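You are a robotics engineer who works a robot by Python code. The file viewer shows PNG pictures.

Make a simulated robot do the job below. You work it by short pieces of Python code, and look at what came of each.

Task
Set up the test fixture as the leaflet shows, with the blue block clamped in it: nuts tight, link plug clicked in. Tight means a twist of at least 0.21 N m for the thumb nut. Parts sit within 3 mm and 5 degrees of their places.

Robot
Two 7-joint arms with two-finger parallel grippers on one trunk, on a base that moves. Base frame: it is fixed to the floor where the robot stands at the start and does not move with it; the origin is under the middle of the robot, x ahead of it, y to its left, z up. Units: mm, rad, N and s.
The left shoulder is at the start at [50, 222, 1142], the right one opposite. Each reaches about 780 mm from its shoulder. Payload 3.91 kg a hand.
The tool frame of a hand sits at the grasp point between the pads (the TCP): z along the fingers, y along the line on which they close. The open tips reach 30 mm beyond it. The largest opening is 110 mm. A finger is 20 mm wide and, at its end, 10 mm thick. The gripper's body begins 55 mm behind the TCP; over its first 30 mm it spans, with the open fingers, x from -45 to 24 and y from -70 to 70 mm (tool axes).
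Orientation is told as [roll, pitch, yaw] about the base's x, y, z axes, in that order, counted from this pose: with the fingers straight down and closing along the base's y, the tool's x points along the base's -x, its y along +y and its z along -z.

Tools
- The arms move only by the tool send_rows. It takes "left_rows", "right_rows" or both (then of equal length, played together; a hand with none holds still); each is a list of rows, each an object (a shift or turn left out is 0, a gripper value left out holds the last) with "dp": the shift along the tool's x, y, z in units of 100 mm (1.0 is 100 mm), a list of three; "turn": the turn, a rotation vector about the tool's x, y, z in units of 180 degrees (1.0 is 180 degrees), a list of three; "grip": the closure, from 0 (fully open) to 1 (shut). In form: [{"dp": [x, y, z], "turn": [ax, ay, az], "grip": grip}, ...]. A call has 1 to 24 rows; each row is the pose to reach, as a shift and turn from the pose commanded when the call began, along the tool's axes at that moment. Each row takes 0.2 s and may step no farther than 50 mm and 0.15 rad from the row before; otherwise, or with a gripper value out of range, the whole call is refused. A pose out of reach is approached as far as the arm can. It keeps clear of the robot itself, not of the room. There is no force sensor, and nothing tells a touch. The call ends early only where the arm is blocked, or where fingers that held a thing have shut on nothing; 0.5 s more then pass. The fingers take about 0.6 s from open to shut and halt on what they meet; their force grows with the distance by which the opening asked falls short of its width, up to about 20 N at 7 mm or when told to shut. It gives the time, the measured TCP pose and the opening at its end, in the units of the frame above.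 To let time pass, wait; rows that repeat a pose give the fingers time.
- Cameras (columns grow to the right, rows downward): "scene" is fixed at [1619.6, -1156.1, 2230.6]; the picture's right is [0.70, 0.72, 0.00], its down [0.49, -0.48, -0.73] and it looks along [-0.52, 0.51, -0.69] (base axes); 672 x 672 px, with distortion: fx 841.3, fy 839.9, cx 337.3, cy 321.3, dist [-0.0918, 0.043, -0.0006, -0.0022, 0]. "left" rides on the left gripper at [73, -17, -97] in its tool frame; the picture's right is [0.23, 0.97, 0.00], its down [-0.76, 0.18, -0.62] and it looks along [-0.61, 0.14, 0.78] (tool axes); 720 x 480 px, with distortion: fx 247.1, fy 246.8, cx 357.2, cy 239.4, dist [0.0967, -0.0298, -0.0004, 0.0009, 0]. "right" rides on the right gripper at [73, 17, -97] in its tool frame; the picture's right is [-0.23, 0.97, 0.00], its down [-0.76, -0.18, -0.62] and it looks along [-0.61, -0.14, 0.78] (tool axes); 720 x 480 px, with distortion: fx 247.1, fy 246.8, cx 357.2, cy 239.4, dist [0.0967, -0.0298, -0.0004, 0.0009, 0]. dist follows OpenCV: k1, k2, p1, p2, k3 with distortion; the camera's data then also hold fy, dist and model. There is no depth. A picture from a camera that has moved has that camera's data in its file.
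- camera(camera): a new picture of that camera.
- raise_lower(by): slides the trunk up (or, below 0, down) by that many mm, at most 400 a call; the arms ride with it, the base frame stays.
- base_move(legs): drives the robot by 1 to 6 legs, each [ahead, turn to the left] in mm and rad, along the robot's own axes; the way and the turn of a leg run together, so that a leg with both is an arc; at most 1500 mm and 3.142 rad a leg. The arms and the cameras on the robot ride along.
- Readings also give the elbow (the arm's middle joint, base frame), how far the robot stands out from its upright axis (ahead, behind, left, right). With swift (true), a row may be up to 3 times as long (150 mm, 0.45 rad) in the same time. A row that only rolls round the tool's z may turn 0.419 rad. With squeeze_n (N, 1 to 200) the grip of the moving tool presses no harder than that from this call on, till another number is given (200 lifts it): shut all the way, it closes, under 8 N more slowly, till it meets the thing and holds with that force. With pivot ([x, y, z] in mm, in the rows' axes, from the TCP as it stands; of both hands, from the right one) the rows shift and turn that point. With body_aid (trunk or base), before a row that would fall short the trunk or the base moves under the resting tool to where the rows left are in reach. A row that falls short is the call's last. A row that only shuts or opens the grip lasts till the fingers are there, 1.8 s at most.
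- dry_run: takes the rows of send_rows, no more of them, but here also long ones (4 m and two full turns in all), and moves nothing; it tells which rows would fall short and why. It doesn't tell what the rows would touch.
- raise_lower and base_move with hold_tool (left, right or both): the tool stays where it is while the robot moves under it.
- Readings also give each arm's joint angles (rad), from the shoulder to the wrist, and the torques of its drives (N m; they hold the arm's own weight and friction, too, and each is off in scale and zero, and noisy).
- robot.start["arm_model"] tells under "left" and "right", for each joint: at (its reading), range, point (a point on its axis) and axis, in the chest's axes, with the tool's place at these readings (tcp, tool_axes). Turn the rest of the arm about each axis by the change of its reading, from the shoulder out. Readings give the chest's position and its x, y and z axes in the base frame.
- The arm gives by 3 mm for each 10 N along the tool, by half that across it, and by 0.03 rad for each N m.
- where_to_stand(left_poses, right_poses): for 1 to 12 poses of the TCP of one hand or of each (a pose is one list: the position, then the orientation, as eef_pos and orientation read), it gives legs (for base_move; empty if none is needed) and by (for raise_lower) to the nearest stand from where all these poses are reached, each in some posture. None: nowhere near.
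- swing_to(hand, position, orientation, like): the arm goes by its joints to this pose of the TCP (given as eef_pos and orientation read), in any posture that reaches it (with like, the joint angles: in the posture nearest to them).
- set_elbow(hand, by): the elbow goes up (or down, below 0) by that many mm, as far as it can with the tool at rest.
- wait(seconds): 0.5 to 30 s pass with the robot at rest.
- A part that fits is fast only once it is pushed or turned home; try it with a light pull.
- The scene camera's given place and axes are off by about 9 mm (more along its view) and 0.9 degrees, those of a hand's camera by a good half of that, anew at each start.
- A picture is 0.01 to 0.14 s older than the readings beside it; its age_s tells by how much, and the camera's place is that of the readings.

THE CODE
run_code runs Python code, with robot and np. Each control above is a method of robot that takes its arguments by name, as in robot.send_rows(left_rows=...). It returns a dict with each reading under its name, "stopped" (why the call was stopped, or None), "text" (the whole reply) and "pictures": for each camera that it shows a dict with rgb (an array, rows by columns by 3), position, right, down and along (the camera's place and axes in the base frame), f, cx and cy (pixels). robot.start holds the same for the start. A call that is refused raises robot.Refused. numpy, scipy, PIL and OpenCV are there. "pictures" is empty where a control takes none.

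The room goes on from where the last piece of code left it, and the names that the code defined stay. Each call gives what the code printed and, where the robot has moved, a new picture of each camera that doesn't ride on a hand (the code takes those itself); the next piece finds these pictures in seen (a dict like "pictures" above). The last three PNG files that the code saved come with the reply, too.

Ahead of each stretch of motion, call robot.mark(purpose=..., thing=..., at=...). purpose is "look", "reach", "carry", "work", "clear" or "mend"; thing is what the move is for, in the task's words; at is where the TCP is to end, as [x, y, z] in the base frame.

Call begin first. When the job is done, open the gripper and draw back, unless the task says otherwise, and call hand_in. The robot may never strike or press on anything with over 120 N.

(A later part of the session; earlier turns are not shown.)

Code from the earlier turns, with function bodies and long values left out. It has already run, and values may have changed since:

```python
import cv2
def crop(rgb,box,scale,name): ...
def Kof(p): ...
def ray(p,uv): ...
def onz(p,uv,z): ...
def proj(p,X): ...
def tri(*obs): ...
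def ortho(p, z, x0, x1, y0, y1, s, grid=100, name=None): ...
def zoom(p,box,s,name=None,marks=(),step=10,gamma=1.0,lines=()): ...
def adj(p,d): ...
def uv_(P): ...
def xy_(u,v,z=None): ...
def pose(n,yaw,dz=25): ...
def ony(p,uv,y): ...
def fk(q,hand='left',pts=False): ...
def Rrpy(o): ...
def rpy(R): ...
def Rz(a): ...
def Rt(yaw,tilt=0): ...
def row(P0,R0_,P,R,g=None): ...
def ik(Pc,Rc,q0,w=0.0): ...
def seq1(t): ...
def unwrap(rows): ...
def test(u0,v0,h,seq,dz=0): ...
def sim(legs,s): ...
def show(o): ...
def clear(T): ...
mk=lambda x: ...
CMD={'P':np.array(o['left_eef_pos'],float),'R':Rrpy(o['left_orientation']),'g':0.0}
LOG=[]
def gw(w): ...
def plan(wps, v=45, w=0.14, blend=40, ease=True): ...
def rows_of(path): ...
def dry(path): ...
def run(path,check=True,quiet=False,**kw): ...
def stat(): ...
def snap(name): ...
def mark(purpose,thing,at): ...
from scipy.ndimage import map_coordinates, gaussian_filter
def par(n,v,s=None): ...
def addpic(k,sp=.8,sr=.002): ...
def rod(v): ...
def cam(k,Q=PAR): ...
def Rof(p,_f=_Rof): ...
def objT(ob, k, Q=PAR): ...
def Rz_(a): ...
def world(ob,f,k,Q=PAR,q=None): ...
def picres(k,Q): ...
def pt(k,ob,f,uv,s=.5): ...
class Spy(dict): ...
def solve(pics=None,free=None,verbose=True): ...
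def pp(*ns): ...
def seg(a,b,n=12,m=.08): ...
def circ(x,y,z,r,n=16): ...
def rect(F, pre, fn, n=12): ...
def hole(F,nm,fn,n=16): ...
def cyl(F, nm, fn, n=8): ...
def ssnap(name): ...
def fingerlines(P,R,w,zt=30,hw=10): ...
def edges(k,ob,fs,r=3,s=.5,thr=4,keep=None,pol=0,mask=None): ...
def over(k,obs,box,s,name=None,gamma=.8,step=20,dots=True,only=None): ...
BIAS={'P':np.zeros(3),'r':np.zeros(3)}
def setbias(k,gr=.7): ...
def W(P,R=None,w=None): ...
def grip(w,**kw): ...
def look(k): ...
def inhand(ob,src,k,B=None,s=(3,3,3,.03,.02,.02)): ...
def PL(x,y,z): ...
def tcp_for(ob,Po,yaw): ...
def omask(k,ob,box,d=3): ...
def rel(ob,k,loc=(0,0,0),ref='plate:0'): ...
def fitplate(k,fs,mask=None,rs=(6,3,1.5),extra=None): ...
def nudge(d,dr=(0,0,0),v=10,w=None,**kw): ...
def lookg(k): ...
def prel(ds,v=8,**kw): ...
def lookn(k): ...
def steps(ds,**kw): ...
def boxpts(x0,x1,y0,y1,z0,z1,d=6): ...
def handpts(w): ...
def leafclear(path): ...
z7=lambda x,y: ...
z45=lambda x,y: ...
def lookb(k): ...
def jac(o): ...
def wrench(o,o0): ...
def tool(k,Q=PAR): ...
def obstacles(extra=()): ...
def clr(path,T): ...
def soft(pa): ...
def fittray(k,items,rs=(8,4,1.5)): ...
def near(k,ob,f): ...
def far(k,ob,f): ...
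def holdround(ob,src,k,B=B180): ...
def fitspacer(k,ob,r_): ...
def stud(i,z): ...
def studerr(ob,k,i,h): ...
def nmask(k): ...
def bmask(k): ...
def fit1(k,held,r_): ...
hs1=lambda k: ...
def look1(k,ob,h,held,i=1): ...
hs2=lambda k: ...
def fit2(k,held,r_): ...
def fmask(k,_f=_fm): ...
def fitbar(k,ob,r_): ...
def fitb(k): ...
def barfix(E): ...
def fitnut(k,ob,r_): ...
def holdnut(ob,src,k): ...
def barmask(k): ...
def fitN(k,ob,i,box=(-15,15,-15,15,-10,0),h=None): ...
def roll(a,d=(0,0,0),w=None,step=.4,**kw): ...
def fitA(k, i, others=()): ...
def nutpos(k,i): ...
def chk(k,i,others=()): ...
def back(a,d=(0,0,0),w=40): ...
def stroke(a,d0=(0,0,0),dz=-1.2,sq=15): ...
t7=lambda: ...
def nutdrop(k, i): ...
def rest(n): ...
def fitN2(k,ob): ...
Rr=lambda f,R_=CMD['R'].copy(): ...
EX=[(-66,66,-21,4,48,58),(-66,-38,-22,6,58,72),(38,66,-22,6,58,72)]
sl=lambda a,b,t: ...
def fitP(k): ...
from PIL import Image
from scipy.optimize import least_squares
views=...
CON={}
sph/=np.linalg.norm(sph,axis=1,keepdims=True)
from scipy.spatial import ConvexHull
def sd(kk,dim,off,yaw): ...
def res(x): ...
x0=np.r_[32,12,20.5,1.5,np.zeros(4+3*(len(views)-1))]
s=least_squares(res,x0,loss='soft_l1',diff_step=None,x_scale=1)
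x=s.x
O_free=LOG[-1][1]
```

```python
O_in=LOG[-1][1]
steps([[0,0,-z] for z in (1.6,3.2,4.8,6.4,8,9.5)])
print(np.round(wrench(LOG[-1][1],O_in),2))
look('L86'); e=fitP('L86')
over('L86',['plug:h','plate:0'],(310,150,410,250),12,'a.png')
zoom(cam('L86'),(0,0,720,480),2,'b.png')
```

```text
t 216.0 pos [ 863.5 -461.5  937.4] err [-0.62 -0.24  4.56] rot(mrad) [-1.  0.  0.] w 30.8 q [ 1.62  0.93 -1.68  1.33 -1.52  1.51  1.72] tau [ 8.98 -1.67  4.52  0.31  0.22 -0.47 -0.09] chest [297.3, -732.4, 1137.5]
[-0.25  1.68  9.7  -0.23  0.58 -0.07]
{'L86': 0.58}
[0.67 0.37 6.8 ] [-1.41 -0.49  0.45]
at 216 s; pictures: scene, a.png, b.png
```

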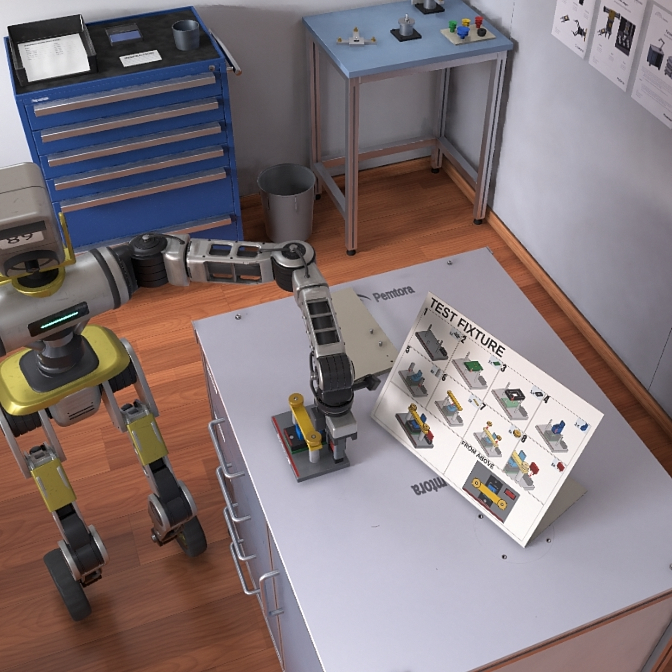

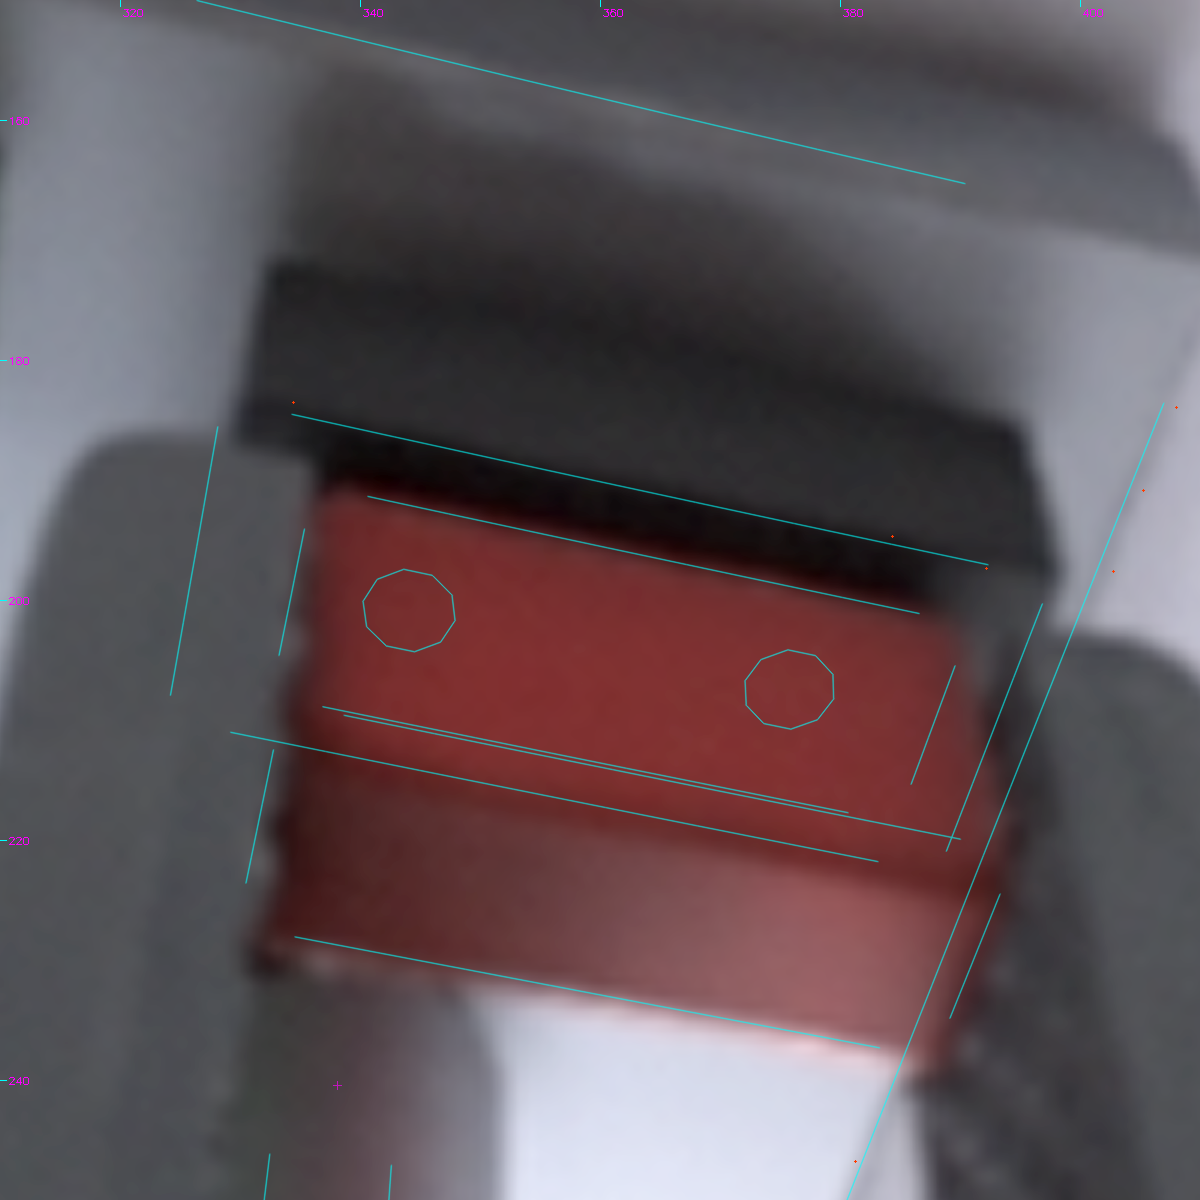

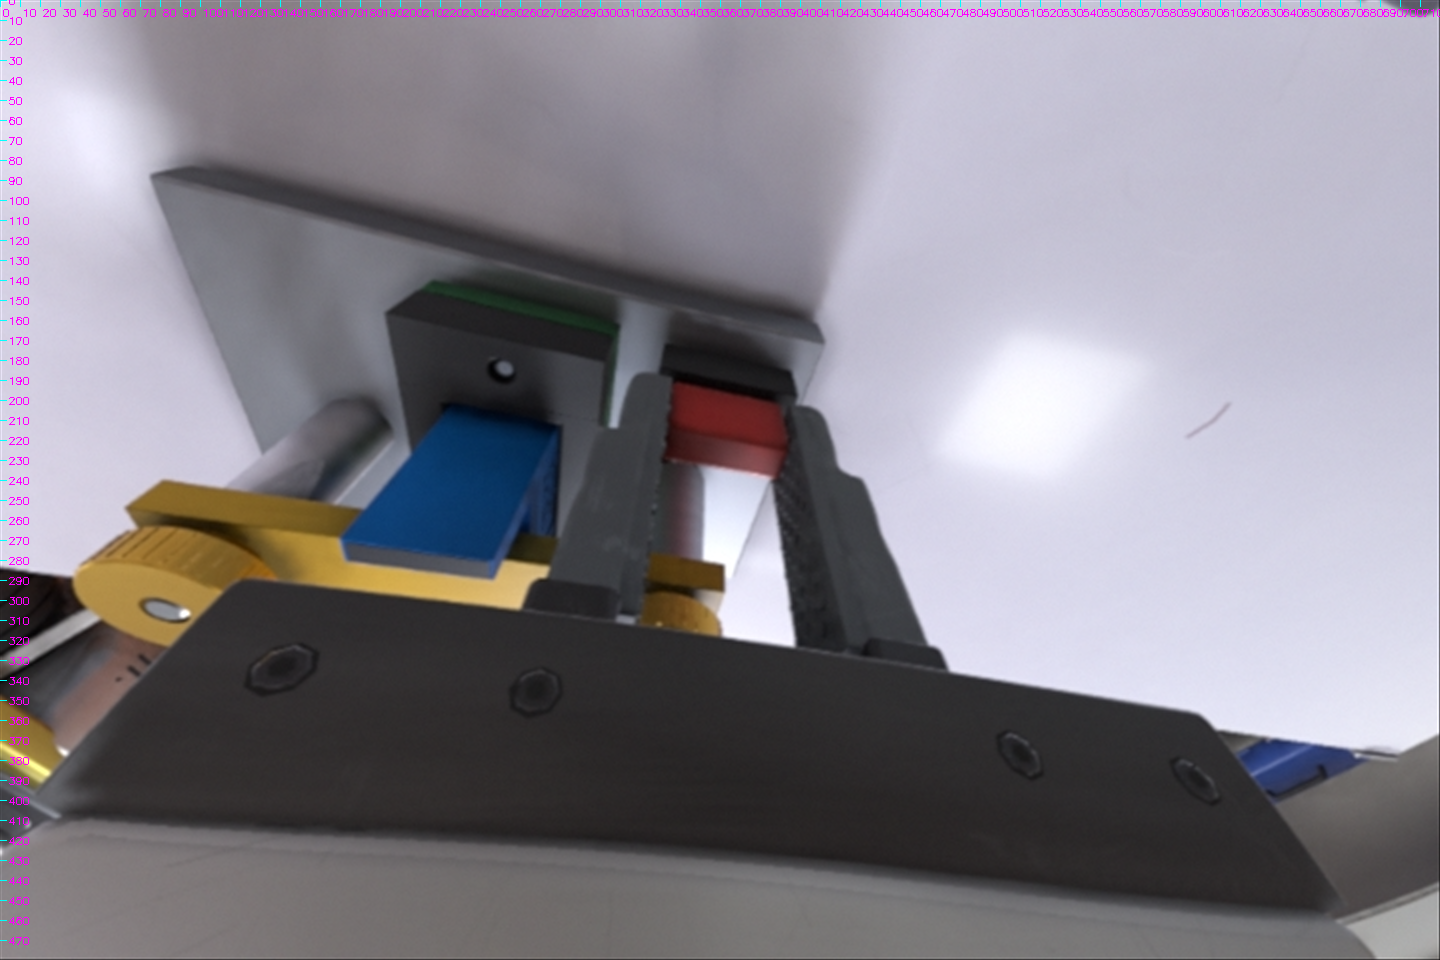

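```python
steps([[-.15,-.1,-1.5],[-.3,-.2,-3]])
print(np.round(wrench(LOG[-1][1],O_in),2))
look('L87'); e=fitP('L87')
over('L87',['plug:h','plate:0'],(310,150,410,250),12,'a.png')
def flow(a,b,box):
    A=cv2.cvtColor(cam(a)['rgb'],cv2.COLOR_RGB2GRAY).astype(np.float32); B=cv2.cvtColor(cam(b)['rgb'],cv2.COLOR_RGB2GRAY).astype(np.float32)
    x0,y0,x1,y1=box; M=np.array([[1,0,x0],[0,1,y0]],np.float32)
    cc,M=cv2.findTransformECC(A[y0:y1,x0:x1].copy(),B,M,cv2.MOTION_TRANSLATION,(3,200,1e-6),None,3); return np.round(M[:,2]-[x0,y0],2),round(cc,3)
for nm,b in dict(tab=(160,250,260,295),nut=(35,255,110,315),plug=(340,188,390,240),plate=(70,75,130,120)).items(): print(nm,flow('L86','L87',b))
```

```text
t 216.6 pos [ 863.5 -461.5  937.4] err [-0.26 -0.17  7.56] rot(mrad) [-2. -1.  0.] w 30.8 q [ 1.62  0.93 -1.68  1.32 -1.52  1.51  1.72] tau [ 6.78 -2.28  3.25  0.5   0.31 -0.69 -0.14] chest [295.6, -734.3, 1137.3]
[-1.73  2.72 14.87 -0.24  0.44 -0.02]
{'L87': 0.61}
[0.69 0.4  6.83] [-1.27 -1.53  0.84]
tab (array([0.02, 0.02]), 0.999)
nut (array([-0.22,  0.13]), 0.999)
plug (array([-0.03,  0.01]), 1.0)
plate (array([-0.31, -0.05]), 1.0)
at 217 s; pictures: scene, a.png
```

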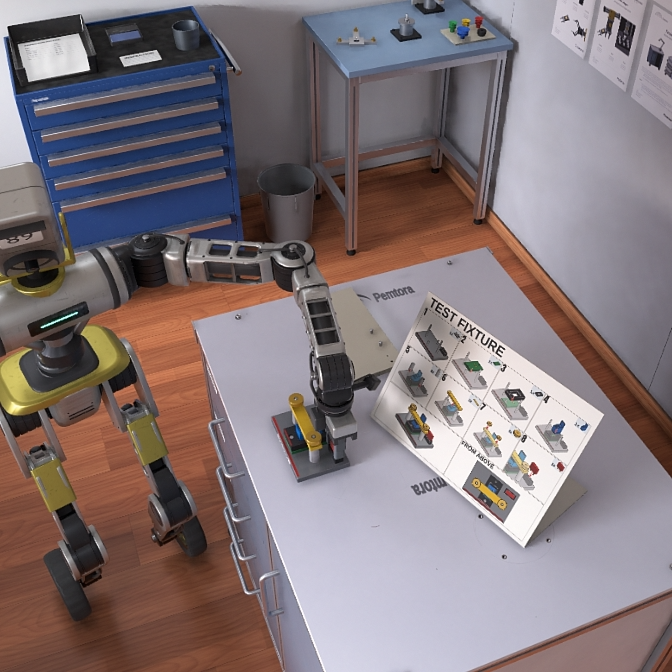

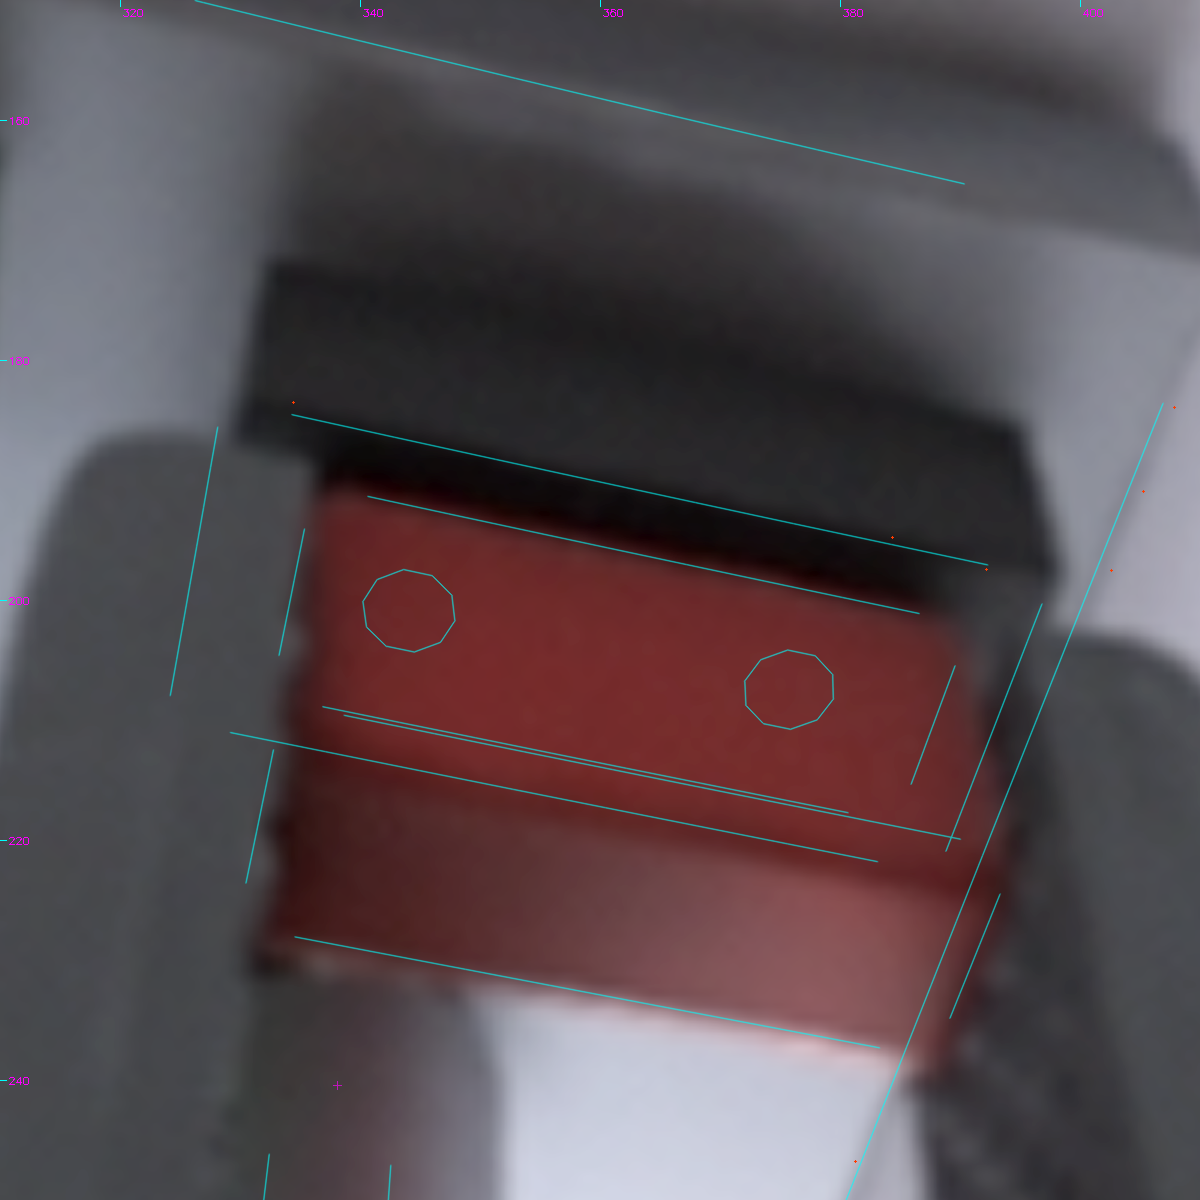

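```python
mark('work','red link plug',CMD['P']+[0,0,7.6])
steps([[0,0,3],[0,0,6],[0,0,8.3],[0,0,9.3],[0,0,9.7]])
print(np.round(wrench(LOG[-1][1],O_in),2))
look('L88'); e=fitP('L88')
over('L88',['plug:h','plate:0'],(310,150,410,250),12,'a.png')
for nm,b in dict(tab=(160,250,260,295),nut=(35,255,110,315),plug=(340,188,390,240),plate=(70,75,130,120)).items(): print(nm,flow('L87','L88',b))
```

```text
t 217.7 pos [ 863.6 -461.5  937.4] err [-0.16 -0.17 -2.14] rot(mrad) [-3.  2. -2.] w 30.8 q [ 1.62  0.94 -1.68  1.33 -1.52  1.51  1.72] tau [14.79 -0.71  8.19 -0.08  0.16  0.17 -0.09] chest [298.3, -733.4, 1137.4]
[ 1.8  -0.25 -4.47 -0.24  0.46 -0.07]
{'L88': 0.67}
[0.66 0.33 6.76] [-3.29  1.66 -0.1 ]
tab (array([ 0.08, -0.22]), 0.999)
nut (array([ 0.69, -0.5 ]), 0.998)
plug (array([0.03, 0.02]), 1.0)
plate (array([0.8 , 0.12]), 0.999)
at 218 s; pictures: scene, a.png
```

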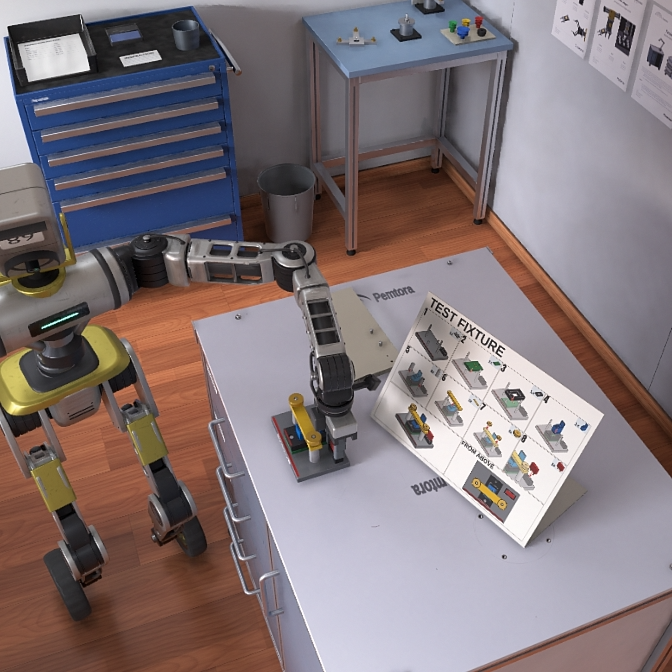

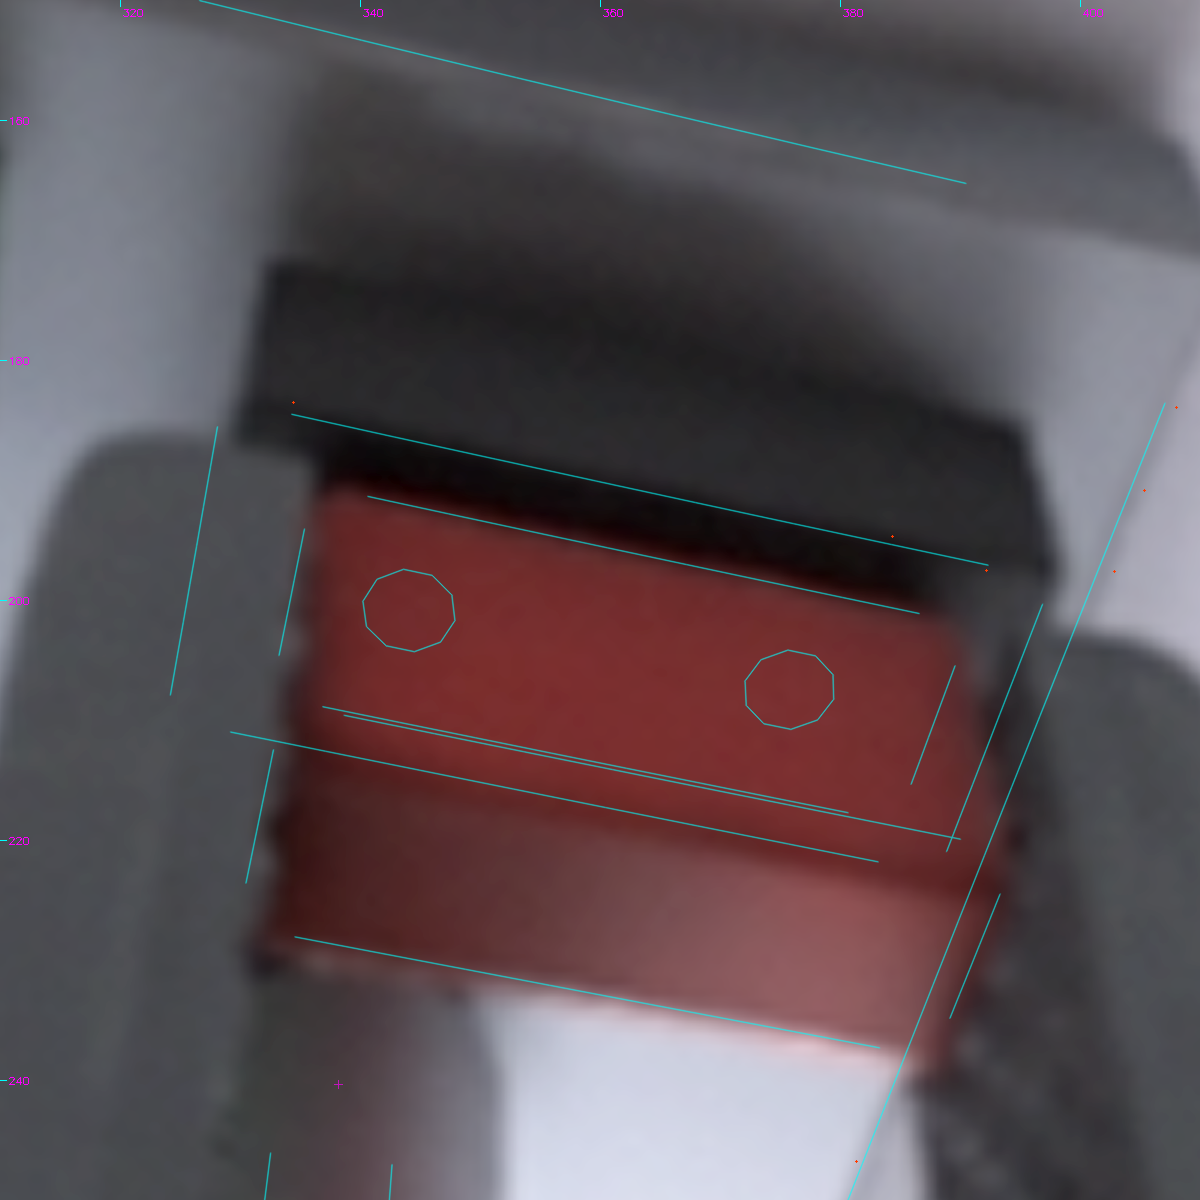

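```python
rows=[]
for i in range(max(1,len(LOG)-75),len(LOG)):
    c,o=LOG[i]; c0,o0=LOG[i-1]
    try:
        J=jac(o); qn=np.array(o['left_joint angles']) if 'left_joint angles' in o else None
    except Exception as ex: print(ex); continue
    print(i,np.round(c['P'],0),'dz',round(c['P'][2]-c0['P'][2],1),'errz',round(o['left_eef_pos'][2]-c['P'][2],1),'g',round(float(c['g']),2),'tau',np.round(o['left_joint torques'],1)[[0,1,2,3,5]],'Jz',np.round(J[2,[0,2]],2))
```

```text
34 [ 708. -175.  938.] dz -27.5 errz 2.7 g 1.0 tau [ 5.4 -6.9  6.9  0.7  0.1] Jz [0.27 0.3 ]
35 [ 841. -496. 1019.] dz 81.3 errz 2.9 g 1.0 tau [12.9 -2.6  6.9 -0.6 -0. ] Jz [0.45 0.3 ]
36 [ 841. -496. 1014.] dz -5.2 errz -0.3 g 1.0 tau [13.1 -2.7  6.8 -1.3  0. ] Jz [0.45 0.3 ]
37 [ 841. -496. 1007.] dz -7.0 errz 1.0 g 1.0 tau [12.9 -2.7  6.9 -1.1  0.1] Jz [0.45 0.3 ]
38 [ 841. -496.  941.] dz -66.4 errz 1.6 g 1.0 tau [12.  -1.4  6.  -0.5  0.6] Jz [0.45 0.3 ]
39 [ 841. -496.  941.] dz 0.0 errz 1.9 g 0.71 tau [13.  -1.9  6.8 -0.4 -0. ] Jz [0.45 0.3 ]
40 [ 704. -261.  935.] dz -5.7 errz -0.3 g 0.71 tau [ 5.3 -6.6  7.2  0.9 -0. ] Jz [0.27 0.31]
41 [ 705. -262.  916.] dz -18.5 errz 0.3 g 0.71 tau [ 5.4 -5.7  7.1  1.   0. ] Jz [0.28 0.31]
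42 [ 705. -262.  916.] dz 0.0 errz 0.3 g 1.0 tau [ 5.  -6.1  7.   0.7  0.1] Jz [0.28 0.31]
43 [ 822. -488.  996.] dz 79.6 errz -1.6 g 1.0 tau [12.5 -3.2  7.2 -0.9  0.1] Jz [0.43 0.3 ]
44 [ 821. -489.  992.] dz -4.3 errz 1.5 g 1.0 tau [12.5 -2.7  7.3 -0.7  0.2] Jz [0.43 0.3 ]
45 [ 821. -488.  983.] dz -8.5 errz -0.7 g 1.0 tau [12.5 -3.2  7.3 -0.6  0.2] Jz [0.43 0.3 ]
46 [ 821. -488.  963.] dz -20.0 errz 2.3 g 1.0 tau [11.5 -2.8  6.5 -1.1  0.1] Jz [0.43 0.3 ]
47 [ 821. -488.  963.] dz 0.0 errz 0.0 g 0.7 tau [12.2 -2.3  7.  -0.3  0. ] Jz [0.43 0.3 ]
48 [ 663. -204.  941.] dz -22.4 errz 0.3 g 0.58 tau [ 3.6 -7.   7.5  1.4  0. ] Jz [0.23 0.3 ]
49 [ 662. -205.  918.] dz -23.4 errz -0.2 g 0.64 tau [ 3.3 -7.2  6.9  1.4  0.1] Jz [0.23 0.31]
50 [ 663. -206.  918.] dz 0.0 errz 0.4 g 1.0 tau [ 3.4 -7.9  6.9  1.1  0.1] Jz [0.23 0.31]
51 [ 746. -456.  999.] dz 80.9 errz -0.6 g 1.0 tau [ 9.3 -3.9  7.1 -0.4  0. ] Jz [0.35 0.3 ]
52 [ 747. -458.  994.] dz -5.0 errz 1.2 g 1.0 tau [ 9.  -3.7  6.9 -0.5  0. ] Jz [0.35 0.3 ]
53 [ 746. -459.  993.] dz -0.8 errz 0.9 g 1.0 tau [ 9.  -3.7  7.4 -0.2  0. ] Jz [0.35 0.29]
54 [ 746. -459.  987.] dz -5.5 errz 0.4 g 1.0 tau [ 9.4 -4.7  7.  -0.4  0.1] Jz [0.35 0.29]
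55 [ 746. -459.  983.] dz -4.0 errz 1.5 g 1.0 tau [ 9.2 -3.6  6.9 -0.5  0. ] Jz [0.35 0.3 ]
56 [ 747. -459.  980.] dz -3.5 errz 2.3 g 1.0 tau [ 8.6 -4.9  6.5 -1.4 -0.5] Jz [0.35 0.29]
57 [ 746. -458.  979.] dz -0.4 errz 2.8 g 1.0 tau [ 8.4 -3.9  7.1 -0.2 -0.7] Jz [0.35 0.3 ]
58 [ 746. -458.  979.] dz -0.8 errz 3.0 g 1.0 tau [ 7.5 -3.5  4.7  1.3  1. ] Jz [0.35 0.3 ]
59 [ 746. -458.  979.] dz 0.3 errz -0.1 g 0.64 tau [ 9.3 -4.9  7.2 -0.7  0.2] Jz [0.35 0.29]
60 [ 747. -458.  979.] dz -0.3 errz -0.3 g 1.0 tau [ 9.3 -3.3  7.1 -0.1 -0. ] Jz [0.35 0.3 ]
61 [ 747. -458.  980.] dz 1.0 errz 0.3 g 0.64 tau [ 8.8 -4.2  7.  -0.5  0.2] Jz [0.35 0.29]
62 [ 747. -458.  979.] dz -0.6 errz -0.7 g 1.0 tau [ 9.8 -4.   7.3 -0.1 -0.4] Jz [0.35 0.29]
63 [ 747. -458.  979.] dz -0.4 errz -0.7 g 1.0 tau [10.1 -4.   8.4 -0.5 -0.5] Jz [0.35 0.3 ]
64 [ 747. -458.  978.] dz -0.2 errz 0.1 g 1.0 tau [ 9.9 -3.9  7.8  0.2  0.1] Jz [0.35 0.3 ]
65 [ 747. -458.  979.] dz 0.7 errz 0.2 g 0.64 tau [ 9.2 -4.1  6.9 -0.1  0. ] Jz [0.35 0.3 ]
66 [ 747. -458.  979.] dz -0.3 errz -0.3 g 1.0 tau [ 9.8 -5.5  8.2 -0.5 -0.9] Jz [0.35 0.29]
67 [ 747. -458.  979.] dz -0.1 errz -0.1 g 1.0 tau [ 9.6 -4.6  7.7 -0.1 -1. ] Jz [0.35 0.29]
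68 [ 747. -458.  978.] dz -0.1 errz -0.1 g 1.0 tau [ 9.4 -4.4  8.  -0.2 -1. ] Jz [0.35 0.3 ]
69 [ 747. -458.  978.] dz -0.1 errz -0.3 g 1.0 tau [ 9.7 -4.6  8.3  0.1 -1. ] Jz [0.35 0.3 ]
70 [ 747. -458.  978.] dz -0.1 errz -0.3 g 1.0 tau [ 9.8 -5.   7.   0.1 -0.4] Jz [0.35 0.3 ]
71 [ 747. -458.  978.] dz -0.1 errz 0.5 g 1.0 tau [ 9.5 -4.8  7.9 -0.1 -0.3] Jz [0.35 0.3 ]
72 [ 747. -458.  979.] dz 0.6 errz 1.4 g 0.64 tau [ 8.9 -4.   6.8 -0.4  0.1] Jz [0.35 0.3 ]
73 [ 747. -458.  978.] dz -0.3 errz 0.7 g 1.0 tau [ 9.  -4.5  7.2 -1.8 -0.4] Jz [0.35 0.29]
74 [ 747. -458.  978.] dz -0.2 errz 1.2 g 1.0 tau [ 8.5 -4.3  7.5  0.1 -1.1] Jz [0.35 0.3 ]
75 [ 747. -458.  978.] dz -0.2 errz 1.2 g 1.0 tau [ 8.7 -4.7  7.1 -0.1 -0.6] Jz [0.35 0.3 ]
76 [ 747. -458.  978.] dz 0.0 errz 0.9 g 1.0 tau [ 8.6 -4.4  7.  -0.6  0. ] Jz [0.35 0.3 ]
77 [ 747. -458.  978.] dz 0.0 errz 1.6 g 1.0 tau [ 8.7 -3.9  7.  -0.   0.2] Jz [0.35 0.3 ]
78 [ 747. -458.  978.] dz 0.0 errz 0.2 g 1.0 tau [ 9.1 -5.   7.5  0.4 -0.5] Jz [0.35 0.3 ]
79 [ 747. -458.  978.] dz 0.0 errz 0.1 g 0.62 tau [ 9.  -3.3  6.9 -0.3 -0. ] Jz [0.35 0.3 ]
80 [ 698. -365. 1006.] dz 27.9 errz 1.4 g 0.62 tau [ 6.3 -5.3  6.9 -0.1  0.1] Jz [0.29 0.29]
81 [ 732. -225.  938.] dz -67.5 errz 0.8 g 0.62 tau [ 5.9 -3.2  6.9  0.2  0.1] Jz [0.3  0.31]
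82 [ 732. -225.  918.] dz -20.1 errz 1.1 g 0.62 tau [ 5.8 -3.   7.   0.2  0. ] Jz [0.3 0.3]
83 [ 734. -225.  918.] dz 0.0 errz 1.8 g 1.0 tau [ 6.1 -3.   6.9  0.4  0. ] Jz [0.3 0.3]
84 [ 842. -498.  997.] dz 78.6 errz -0.6 g 1.0 tau [13.3 -2.3  7.  -0.3  0. ] Jz [0.45 0.3 ]
85 [ 843. -498.  988.] dz -8.5 errz 1.5 g 1.0 tau [12.6 -0.2  6.3 -0.6  0.2] Jz [0.45 0.3 ]
86 [ 842. -498.  981.] dz -7.6 errz 1.5 g 1.0 tau [11.6 -1.9  5.9 -0.3  0.3] Jz [0.45 0.3 ]
87 [ 842. -498.  979.] dz -1.1 errz 1.9 g 1.0 tau [11.4 -1.1  6.   0.7  0.8] Jz [0.45 0.31]
88 [ 842. -498.  980.] dz 0.3 errz 0.6 g 0.64 tau [13.3 -1.6  6.9 -0.1  0.1] Jz [0.45 0.3 ]
89 [ 843. -498.  978.] dz -1.4 errz 0.1 g 1.0 tau [16.1 -1.   8.4 -0.4  0.3] Jz [0.45 0.3 ]
90 [ 843. -498.  978.] dz -0.1 errz 0.8 g 0.64 tau [12.8 -1.2  6.6 -0.3 -0. ] Jz [0.45 0.3 ]
91 [ 843. -498.  977.] dz -1.1 errz -0.2 g 1.0 tau [13.5 -1.9  7.8 -0.4 -0.5] Jz [0.45 0.3 ]
92 [ 843. -498.  979.] dz 1.5 errz -0.2 g 0.64 tau [12.9 -1.4  7.2 -0.3  0. ] Jz [0.45 0.3 ]
93 [ 843. -498.  977.] dz -1.1 errz 0.4 g 1.0 tau [14.4 -0.8  8.4 -0.3 -0. ] Jz [0.45 0.3 ]
94 [ 843. -498.  979.] dz 1.2 errz 1.2 g 0.64 tau [13.2 -1.7  6.9  0.1  0.1] Jz [0.45 0.3 ]
95 [ 843. -499.  977.] dz -2.0 errz 2.2 g 1.0 tau [12.6 -3.2  6.5  1.  -0.2] Jz [0.45 0.3 ]
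96 [ 843. -499.  977.] dz -0.1 errz 0.6 g 1.0 tau [12.4 -1.3  7.2  0.1  0. ] Jz [0.45 0.3 ]
97 [ 843. -499.  976.] dz -0.1 errz 0.5 g 1.0 tau [12.9 -2.6  8.   0.  -0.3] Jz [0.45 0.3 ]
98 [ 843. -499.  976.] dz 0.0 errz 0.1 g 0.6 tau [13.4 -1.   6.6 -0.2  0.2] Jz [0.45 0.3 ]
99 [ 684. -359. 1009.] dz 32.0 errz 1.2 g 0.6 tau [ 5.6 -1.8  7.2  0.2  0.1] Jz [0.27 0.28]
100 [ 753. -190.  943.] dz -65.8 errz 1.0 g 0.6 tau [ 7.  -1.6  6.7  0.6 -0. ] Jz [0.31 0.29]
101 [ 752. -190.  921.] dz -21.9 errz 0.2 g 0.64 tau [ 7.2 -0.5  6.7  0.4  0. ] Jz [0.31 0.29]
102 [ 752. -190.  921.] dz 0.0 errz 0.1 g 1.0 tau [ 6.9 -1.2  6.7  0.2  0.1] Jz [0.31 0.29]
103 [ 864. -460.  960.] dz 39.6 errz -1.8 g 1.0 tau [13.2 -1.3  6.8 -0.1  0.1] Jz [0.47 0.29]
104 [ 864. -461.  951.] dz -9.0 errz 1.6 g 1.0 tau [13.1 -0.2  6.9  0.2  0. ] Jz [0.47 0.29]
105 [ 864. -461.  942.] dz -9.0 errz 1.8 g 1.0 tau [12.9 -1.   6.8 -0.1  0.1] Jz [0.47 0.29]
106 [ 864. -461.  933.] dz -9.5 errz 4.6 g 1.0 tau [ 9.  -1.7  4.5  0.3 -0.5] Jz [0.47 0.29]
107 [ 864. -461.  930.] dz -3.0 errz 7.6 g 1.0 tau [ 6.8 -2.3  3.2  0.5 -0.7] Jz [0.47 0.29]
108 [ 864. -461.  940.] dz 9.7 errz -2.1 g 1.0 tau [14.8 -0.7  8.2 -0.1  0.2] Jz [0.47 0.29]
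at 218 s; pictures: none, as the robot has not moved
```

```python
print(EX)
Pend=PL(0,20,215)
mark('clear','red link plug',Pend)
P1=CMD['P']+[0,0,-2.1]
run([(P1,CMD['R'],1.0),(P1,CMD['R'],gw(39))],check=False)
print(np.round(wrench(LOG[-1][1],O_in),2))
look('L89'); e=fitP('L89')
over('L89',['plug:h','plate:0'],(300,150,420,250),10,'a.png')
```

```text
[(-66, 66, -21, 4, 48, 58), (-66, -38, -22, 6, 58, 72), (38, 66, -22, 6, 58, 72)]
t 218.8 pos [ 862.3 -461.   939.5] err [-1.46  0.33  2.06] rot(mrad) [-2.  2. -2.] w 38.8 q [ 1.62  0.94 -1.68  1.33 -1.53  1.51  1.73] tau [12.83 -0.78  6.77  0.06  0.18  0.08 -0.08] chest [297.9, -733.5, 1137.6]
[ 1.99 -0.01  0.21 -0.23  0.56 -0.08]
{'L89': 0.72}
[ 0.14 -0.61  6.96] [-2.73 -0.63  0.77]
at 219 s; pictures: scene, a.png
```

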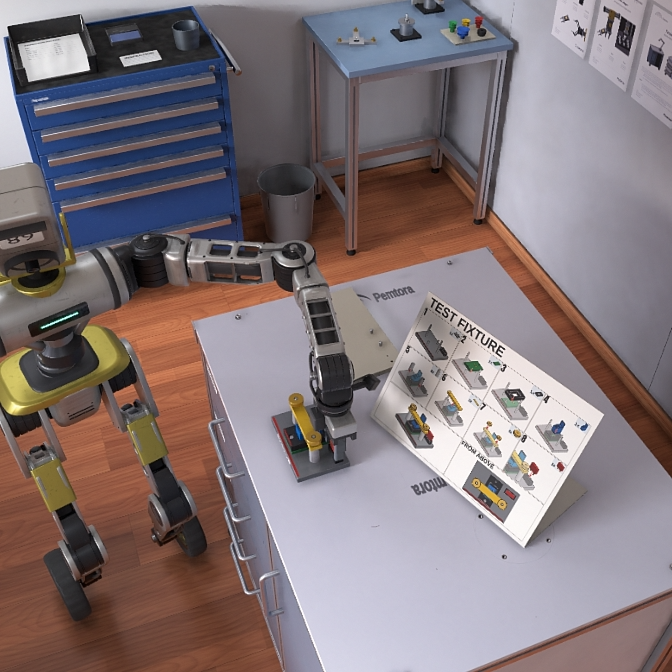

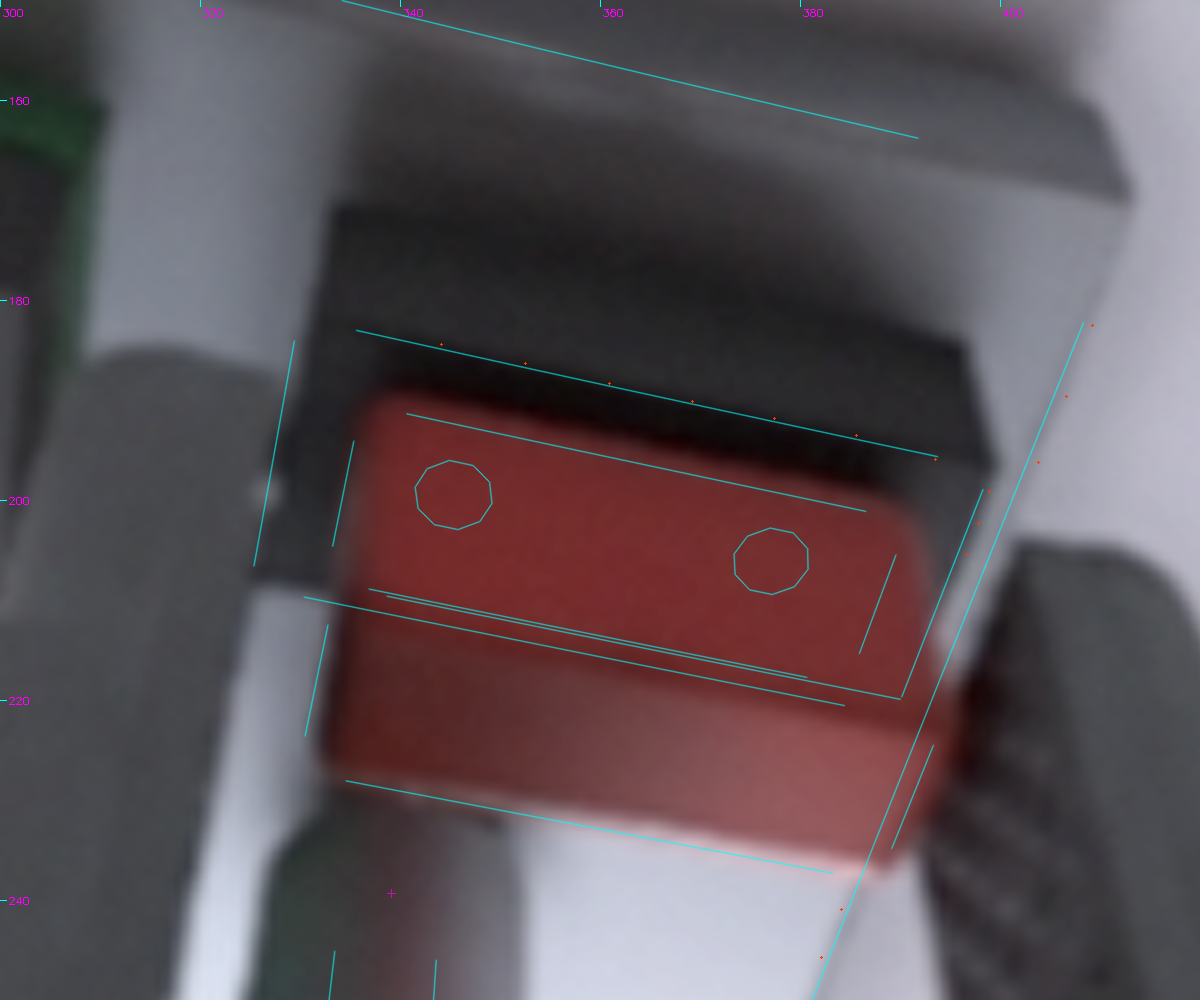

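```python
Rp=objT('plate:0',None)[1]
pa=plan([(CMD['P']+Rp@np.array([2,4,90.]),CMD['R'],39),(Pend-BIAS['P'],CMD['R'],110)],v=30,blend=[(28,40)])
c1=clr(pa,obstacles(EX)); c2=leafclear(pa); t=dry(pa); print(c1,c2,t[:200])
for p in pa: print(np.round(Rp.T@(p[0]+BIAS['P']-PL(0,0,0)),1),round(110*(1-p[2])))
if min(c1)>=4 and min(c2)>=15 and 'every row' in t:
    run(pa); look('L90'); ssnap('Sfin')
    zoom(cam('L90'),(0,0,720,480),2,'b.png')
    over('L90',['plate:0','bar:1','nut:f1','nut:f2','nest:2','block:1'],(250,110,470,280),6,'a.png')
```

```text
[12, 17, 28, 48, 71, 92, 110, 117] [93, 106, 118, 130, 141, 150, 158, 161] every row is in reach
[58.2 33.6 66. ] 39
[58.8 34.8 93.7] 39
[ 59.   35.9 121.4] 39
[ 51.2  34.3 147.8] 49
[ 36.4  30.3 170.7] 67
[ 19.1  25.4 191.8] 87
[  6.1  21.7 207.6] 103
[ -0.  20. 215.] 110
t 220.9 pos [ 805.2 -450.3 1101.2] err [-0.16  0.54  0.94] rot(mrad) [ 2. -5.  0.] w 109.9 q [ 1.93  1.05 -1.57  1.51 -1.41  1.89  1.82] tau [11.96 -2.78  6.97  0.03  0.3   0.17 -0.04] chest [297.8, -733.6, 1138.7]
at 221 s; pictures: scene, b.png, a.png
```

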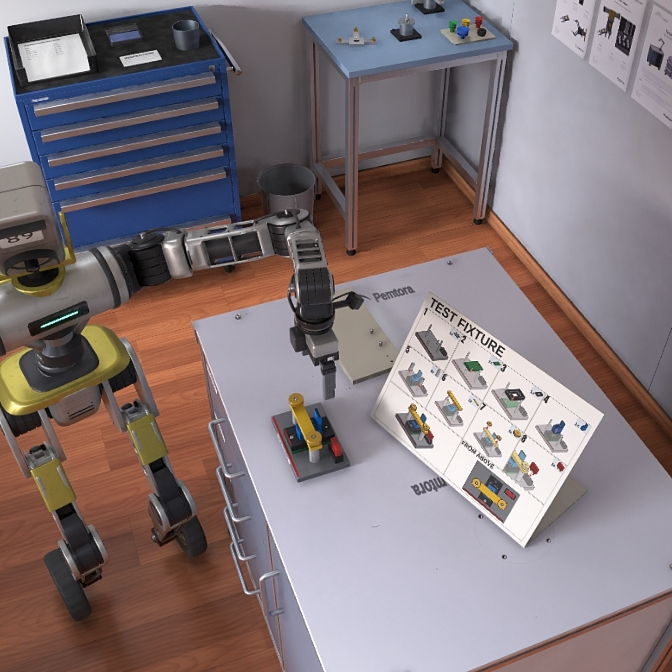

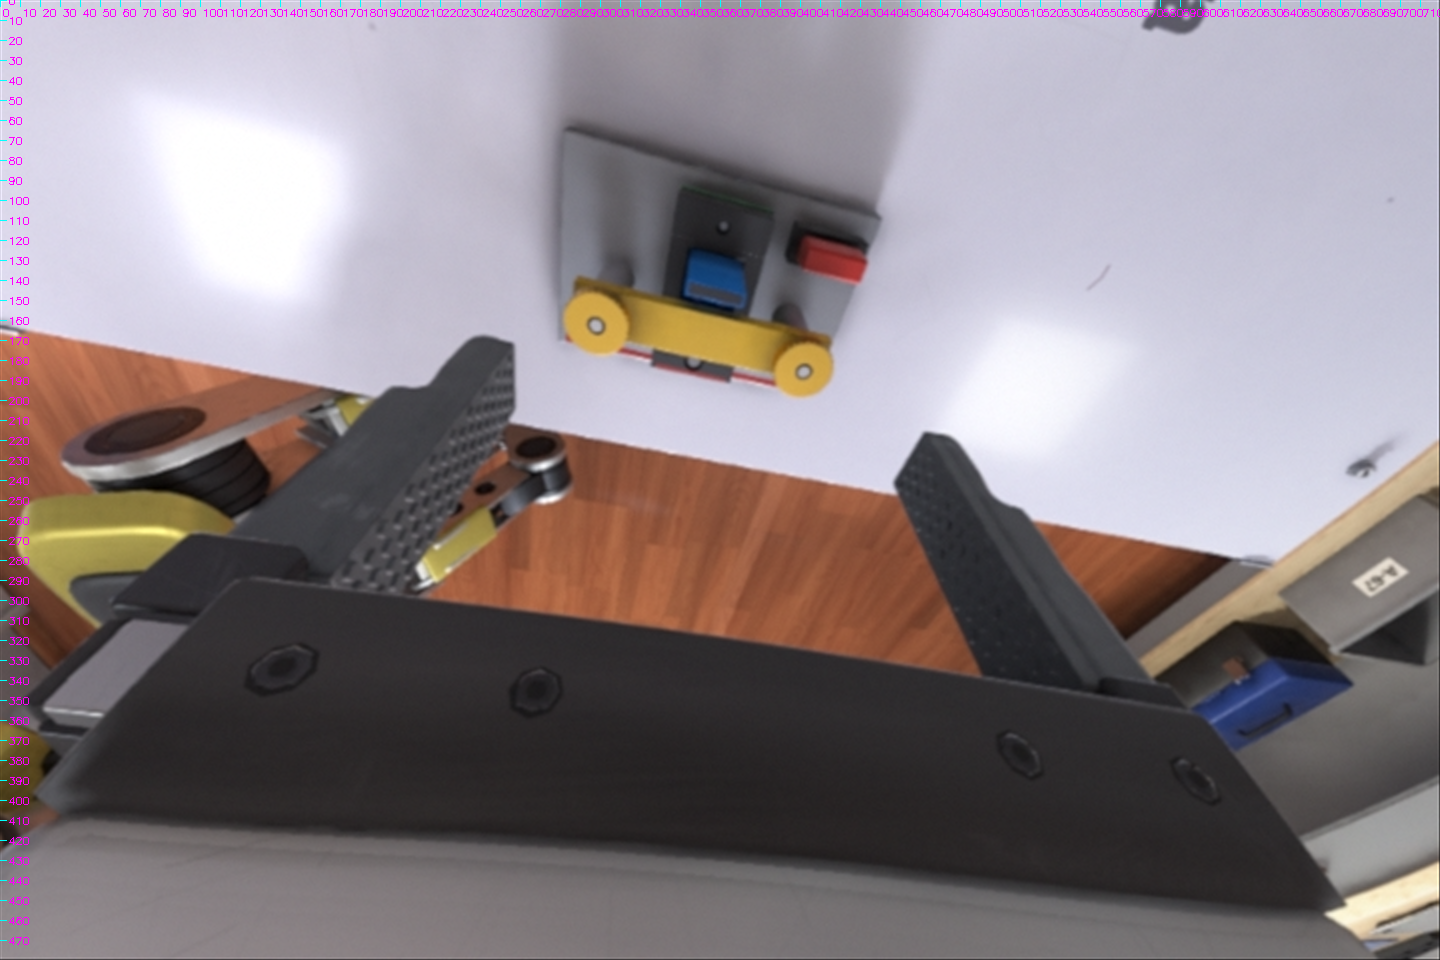

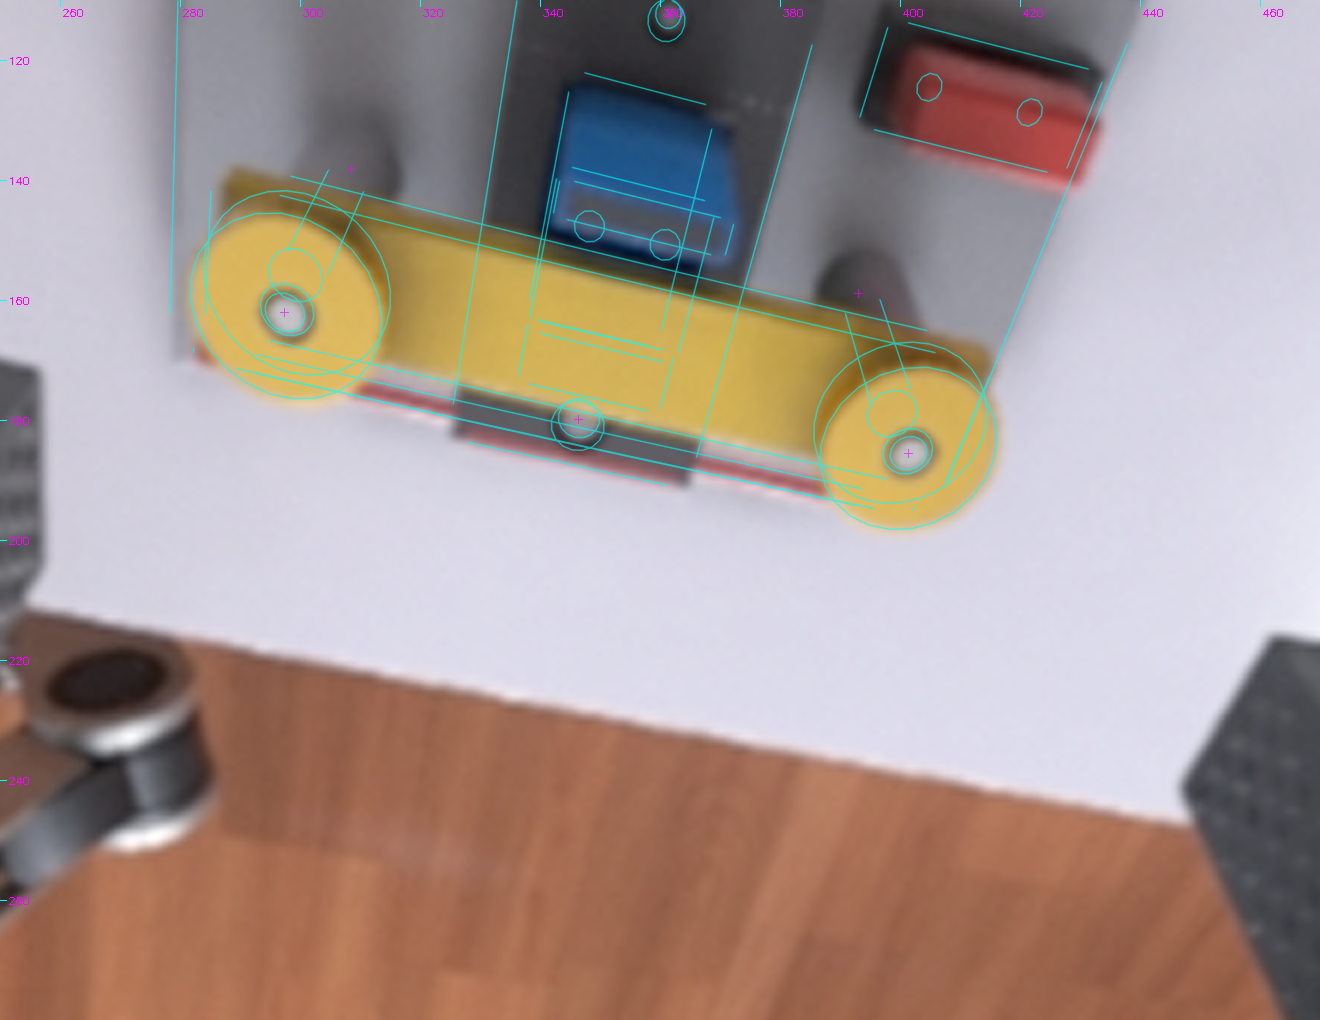

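```python
A=robot.start['pictures']['scene']['rgb']; B=seen['scene']['rgb']
d=np.abs(cv2.GaussianBlur(A,(3,3),0).astype(int)-cv2.GaussianBlur(B,(3,3),0).astype(int)).max(2)
Image.fromarray(np.hstack([A,np.repeat(np.clip(d*3,0,255).astype(np.uint8)[...,None],3,2)])).save('a.png')
Image.fromarray(B).crop((255,280,615,560)).resize((1440,1120),Image.BICUBIC).save('b.png')
for ob in ['nest:2','block:1','bar:1','nut:f1','nut:f2']:
    p,r=rel(ob,None); print(ob,np.round(p,1),np.round(np.degrees(r/1000),1))
```

```text
nest:2 [-0.2 -1.2 24.2] [0.  0.  0.1]
block:1 [-0.4 -1.4 11.6] [ 0.   0.  -0.1]
bar:1 [-0.8 -8.4 57.7] [ 0.   0.  -0.1]
nut:f1 [-51.7  -8.4  71.7] [ 0.   0.  22.8]
nut:f2 [51.9 -8.5 72. ] [ 0.   0.  22.8]
at 221 s; pictures: a.png, b.png
```

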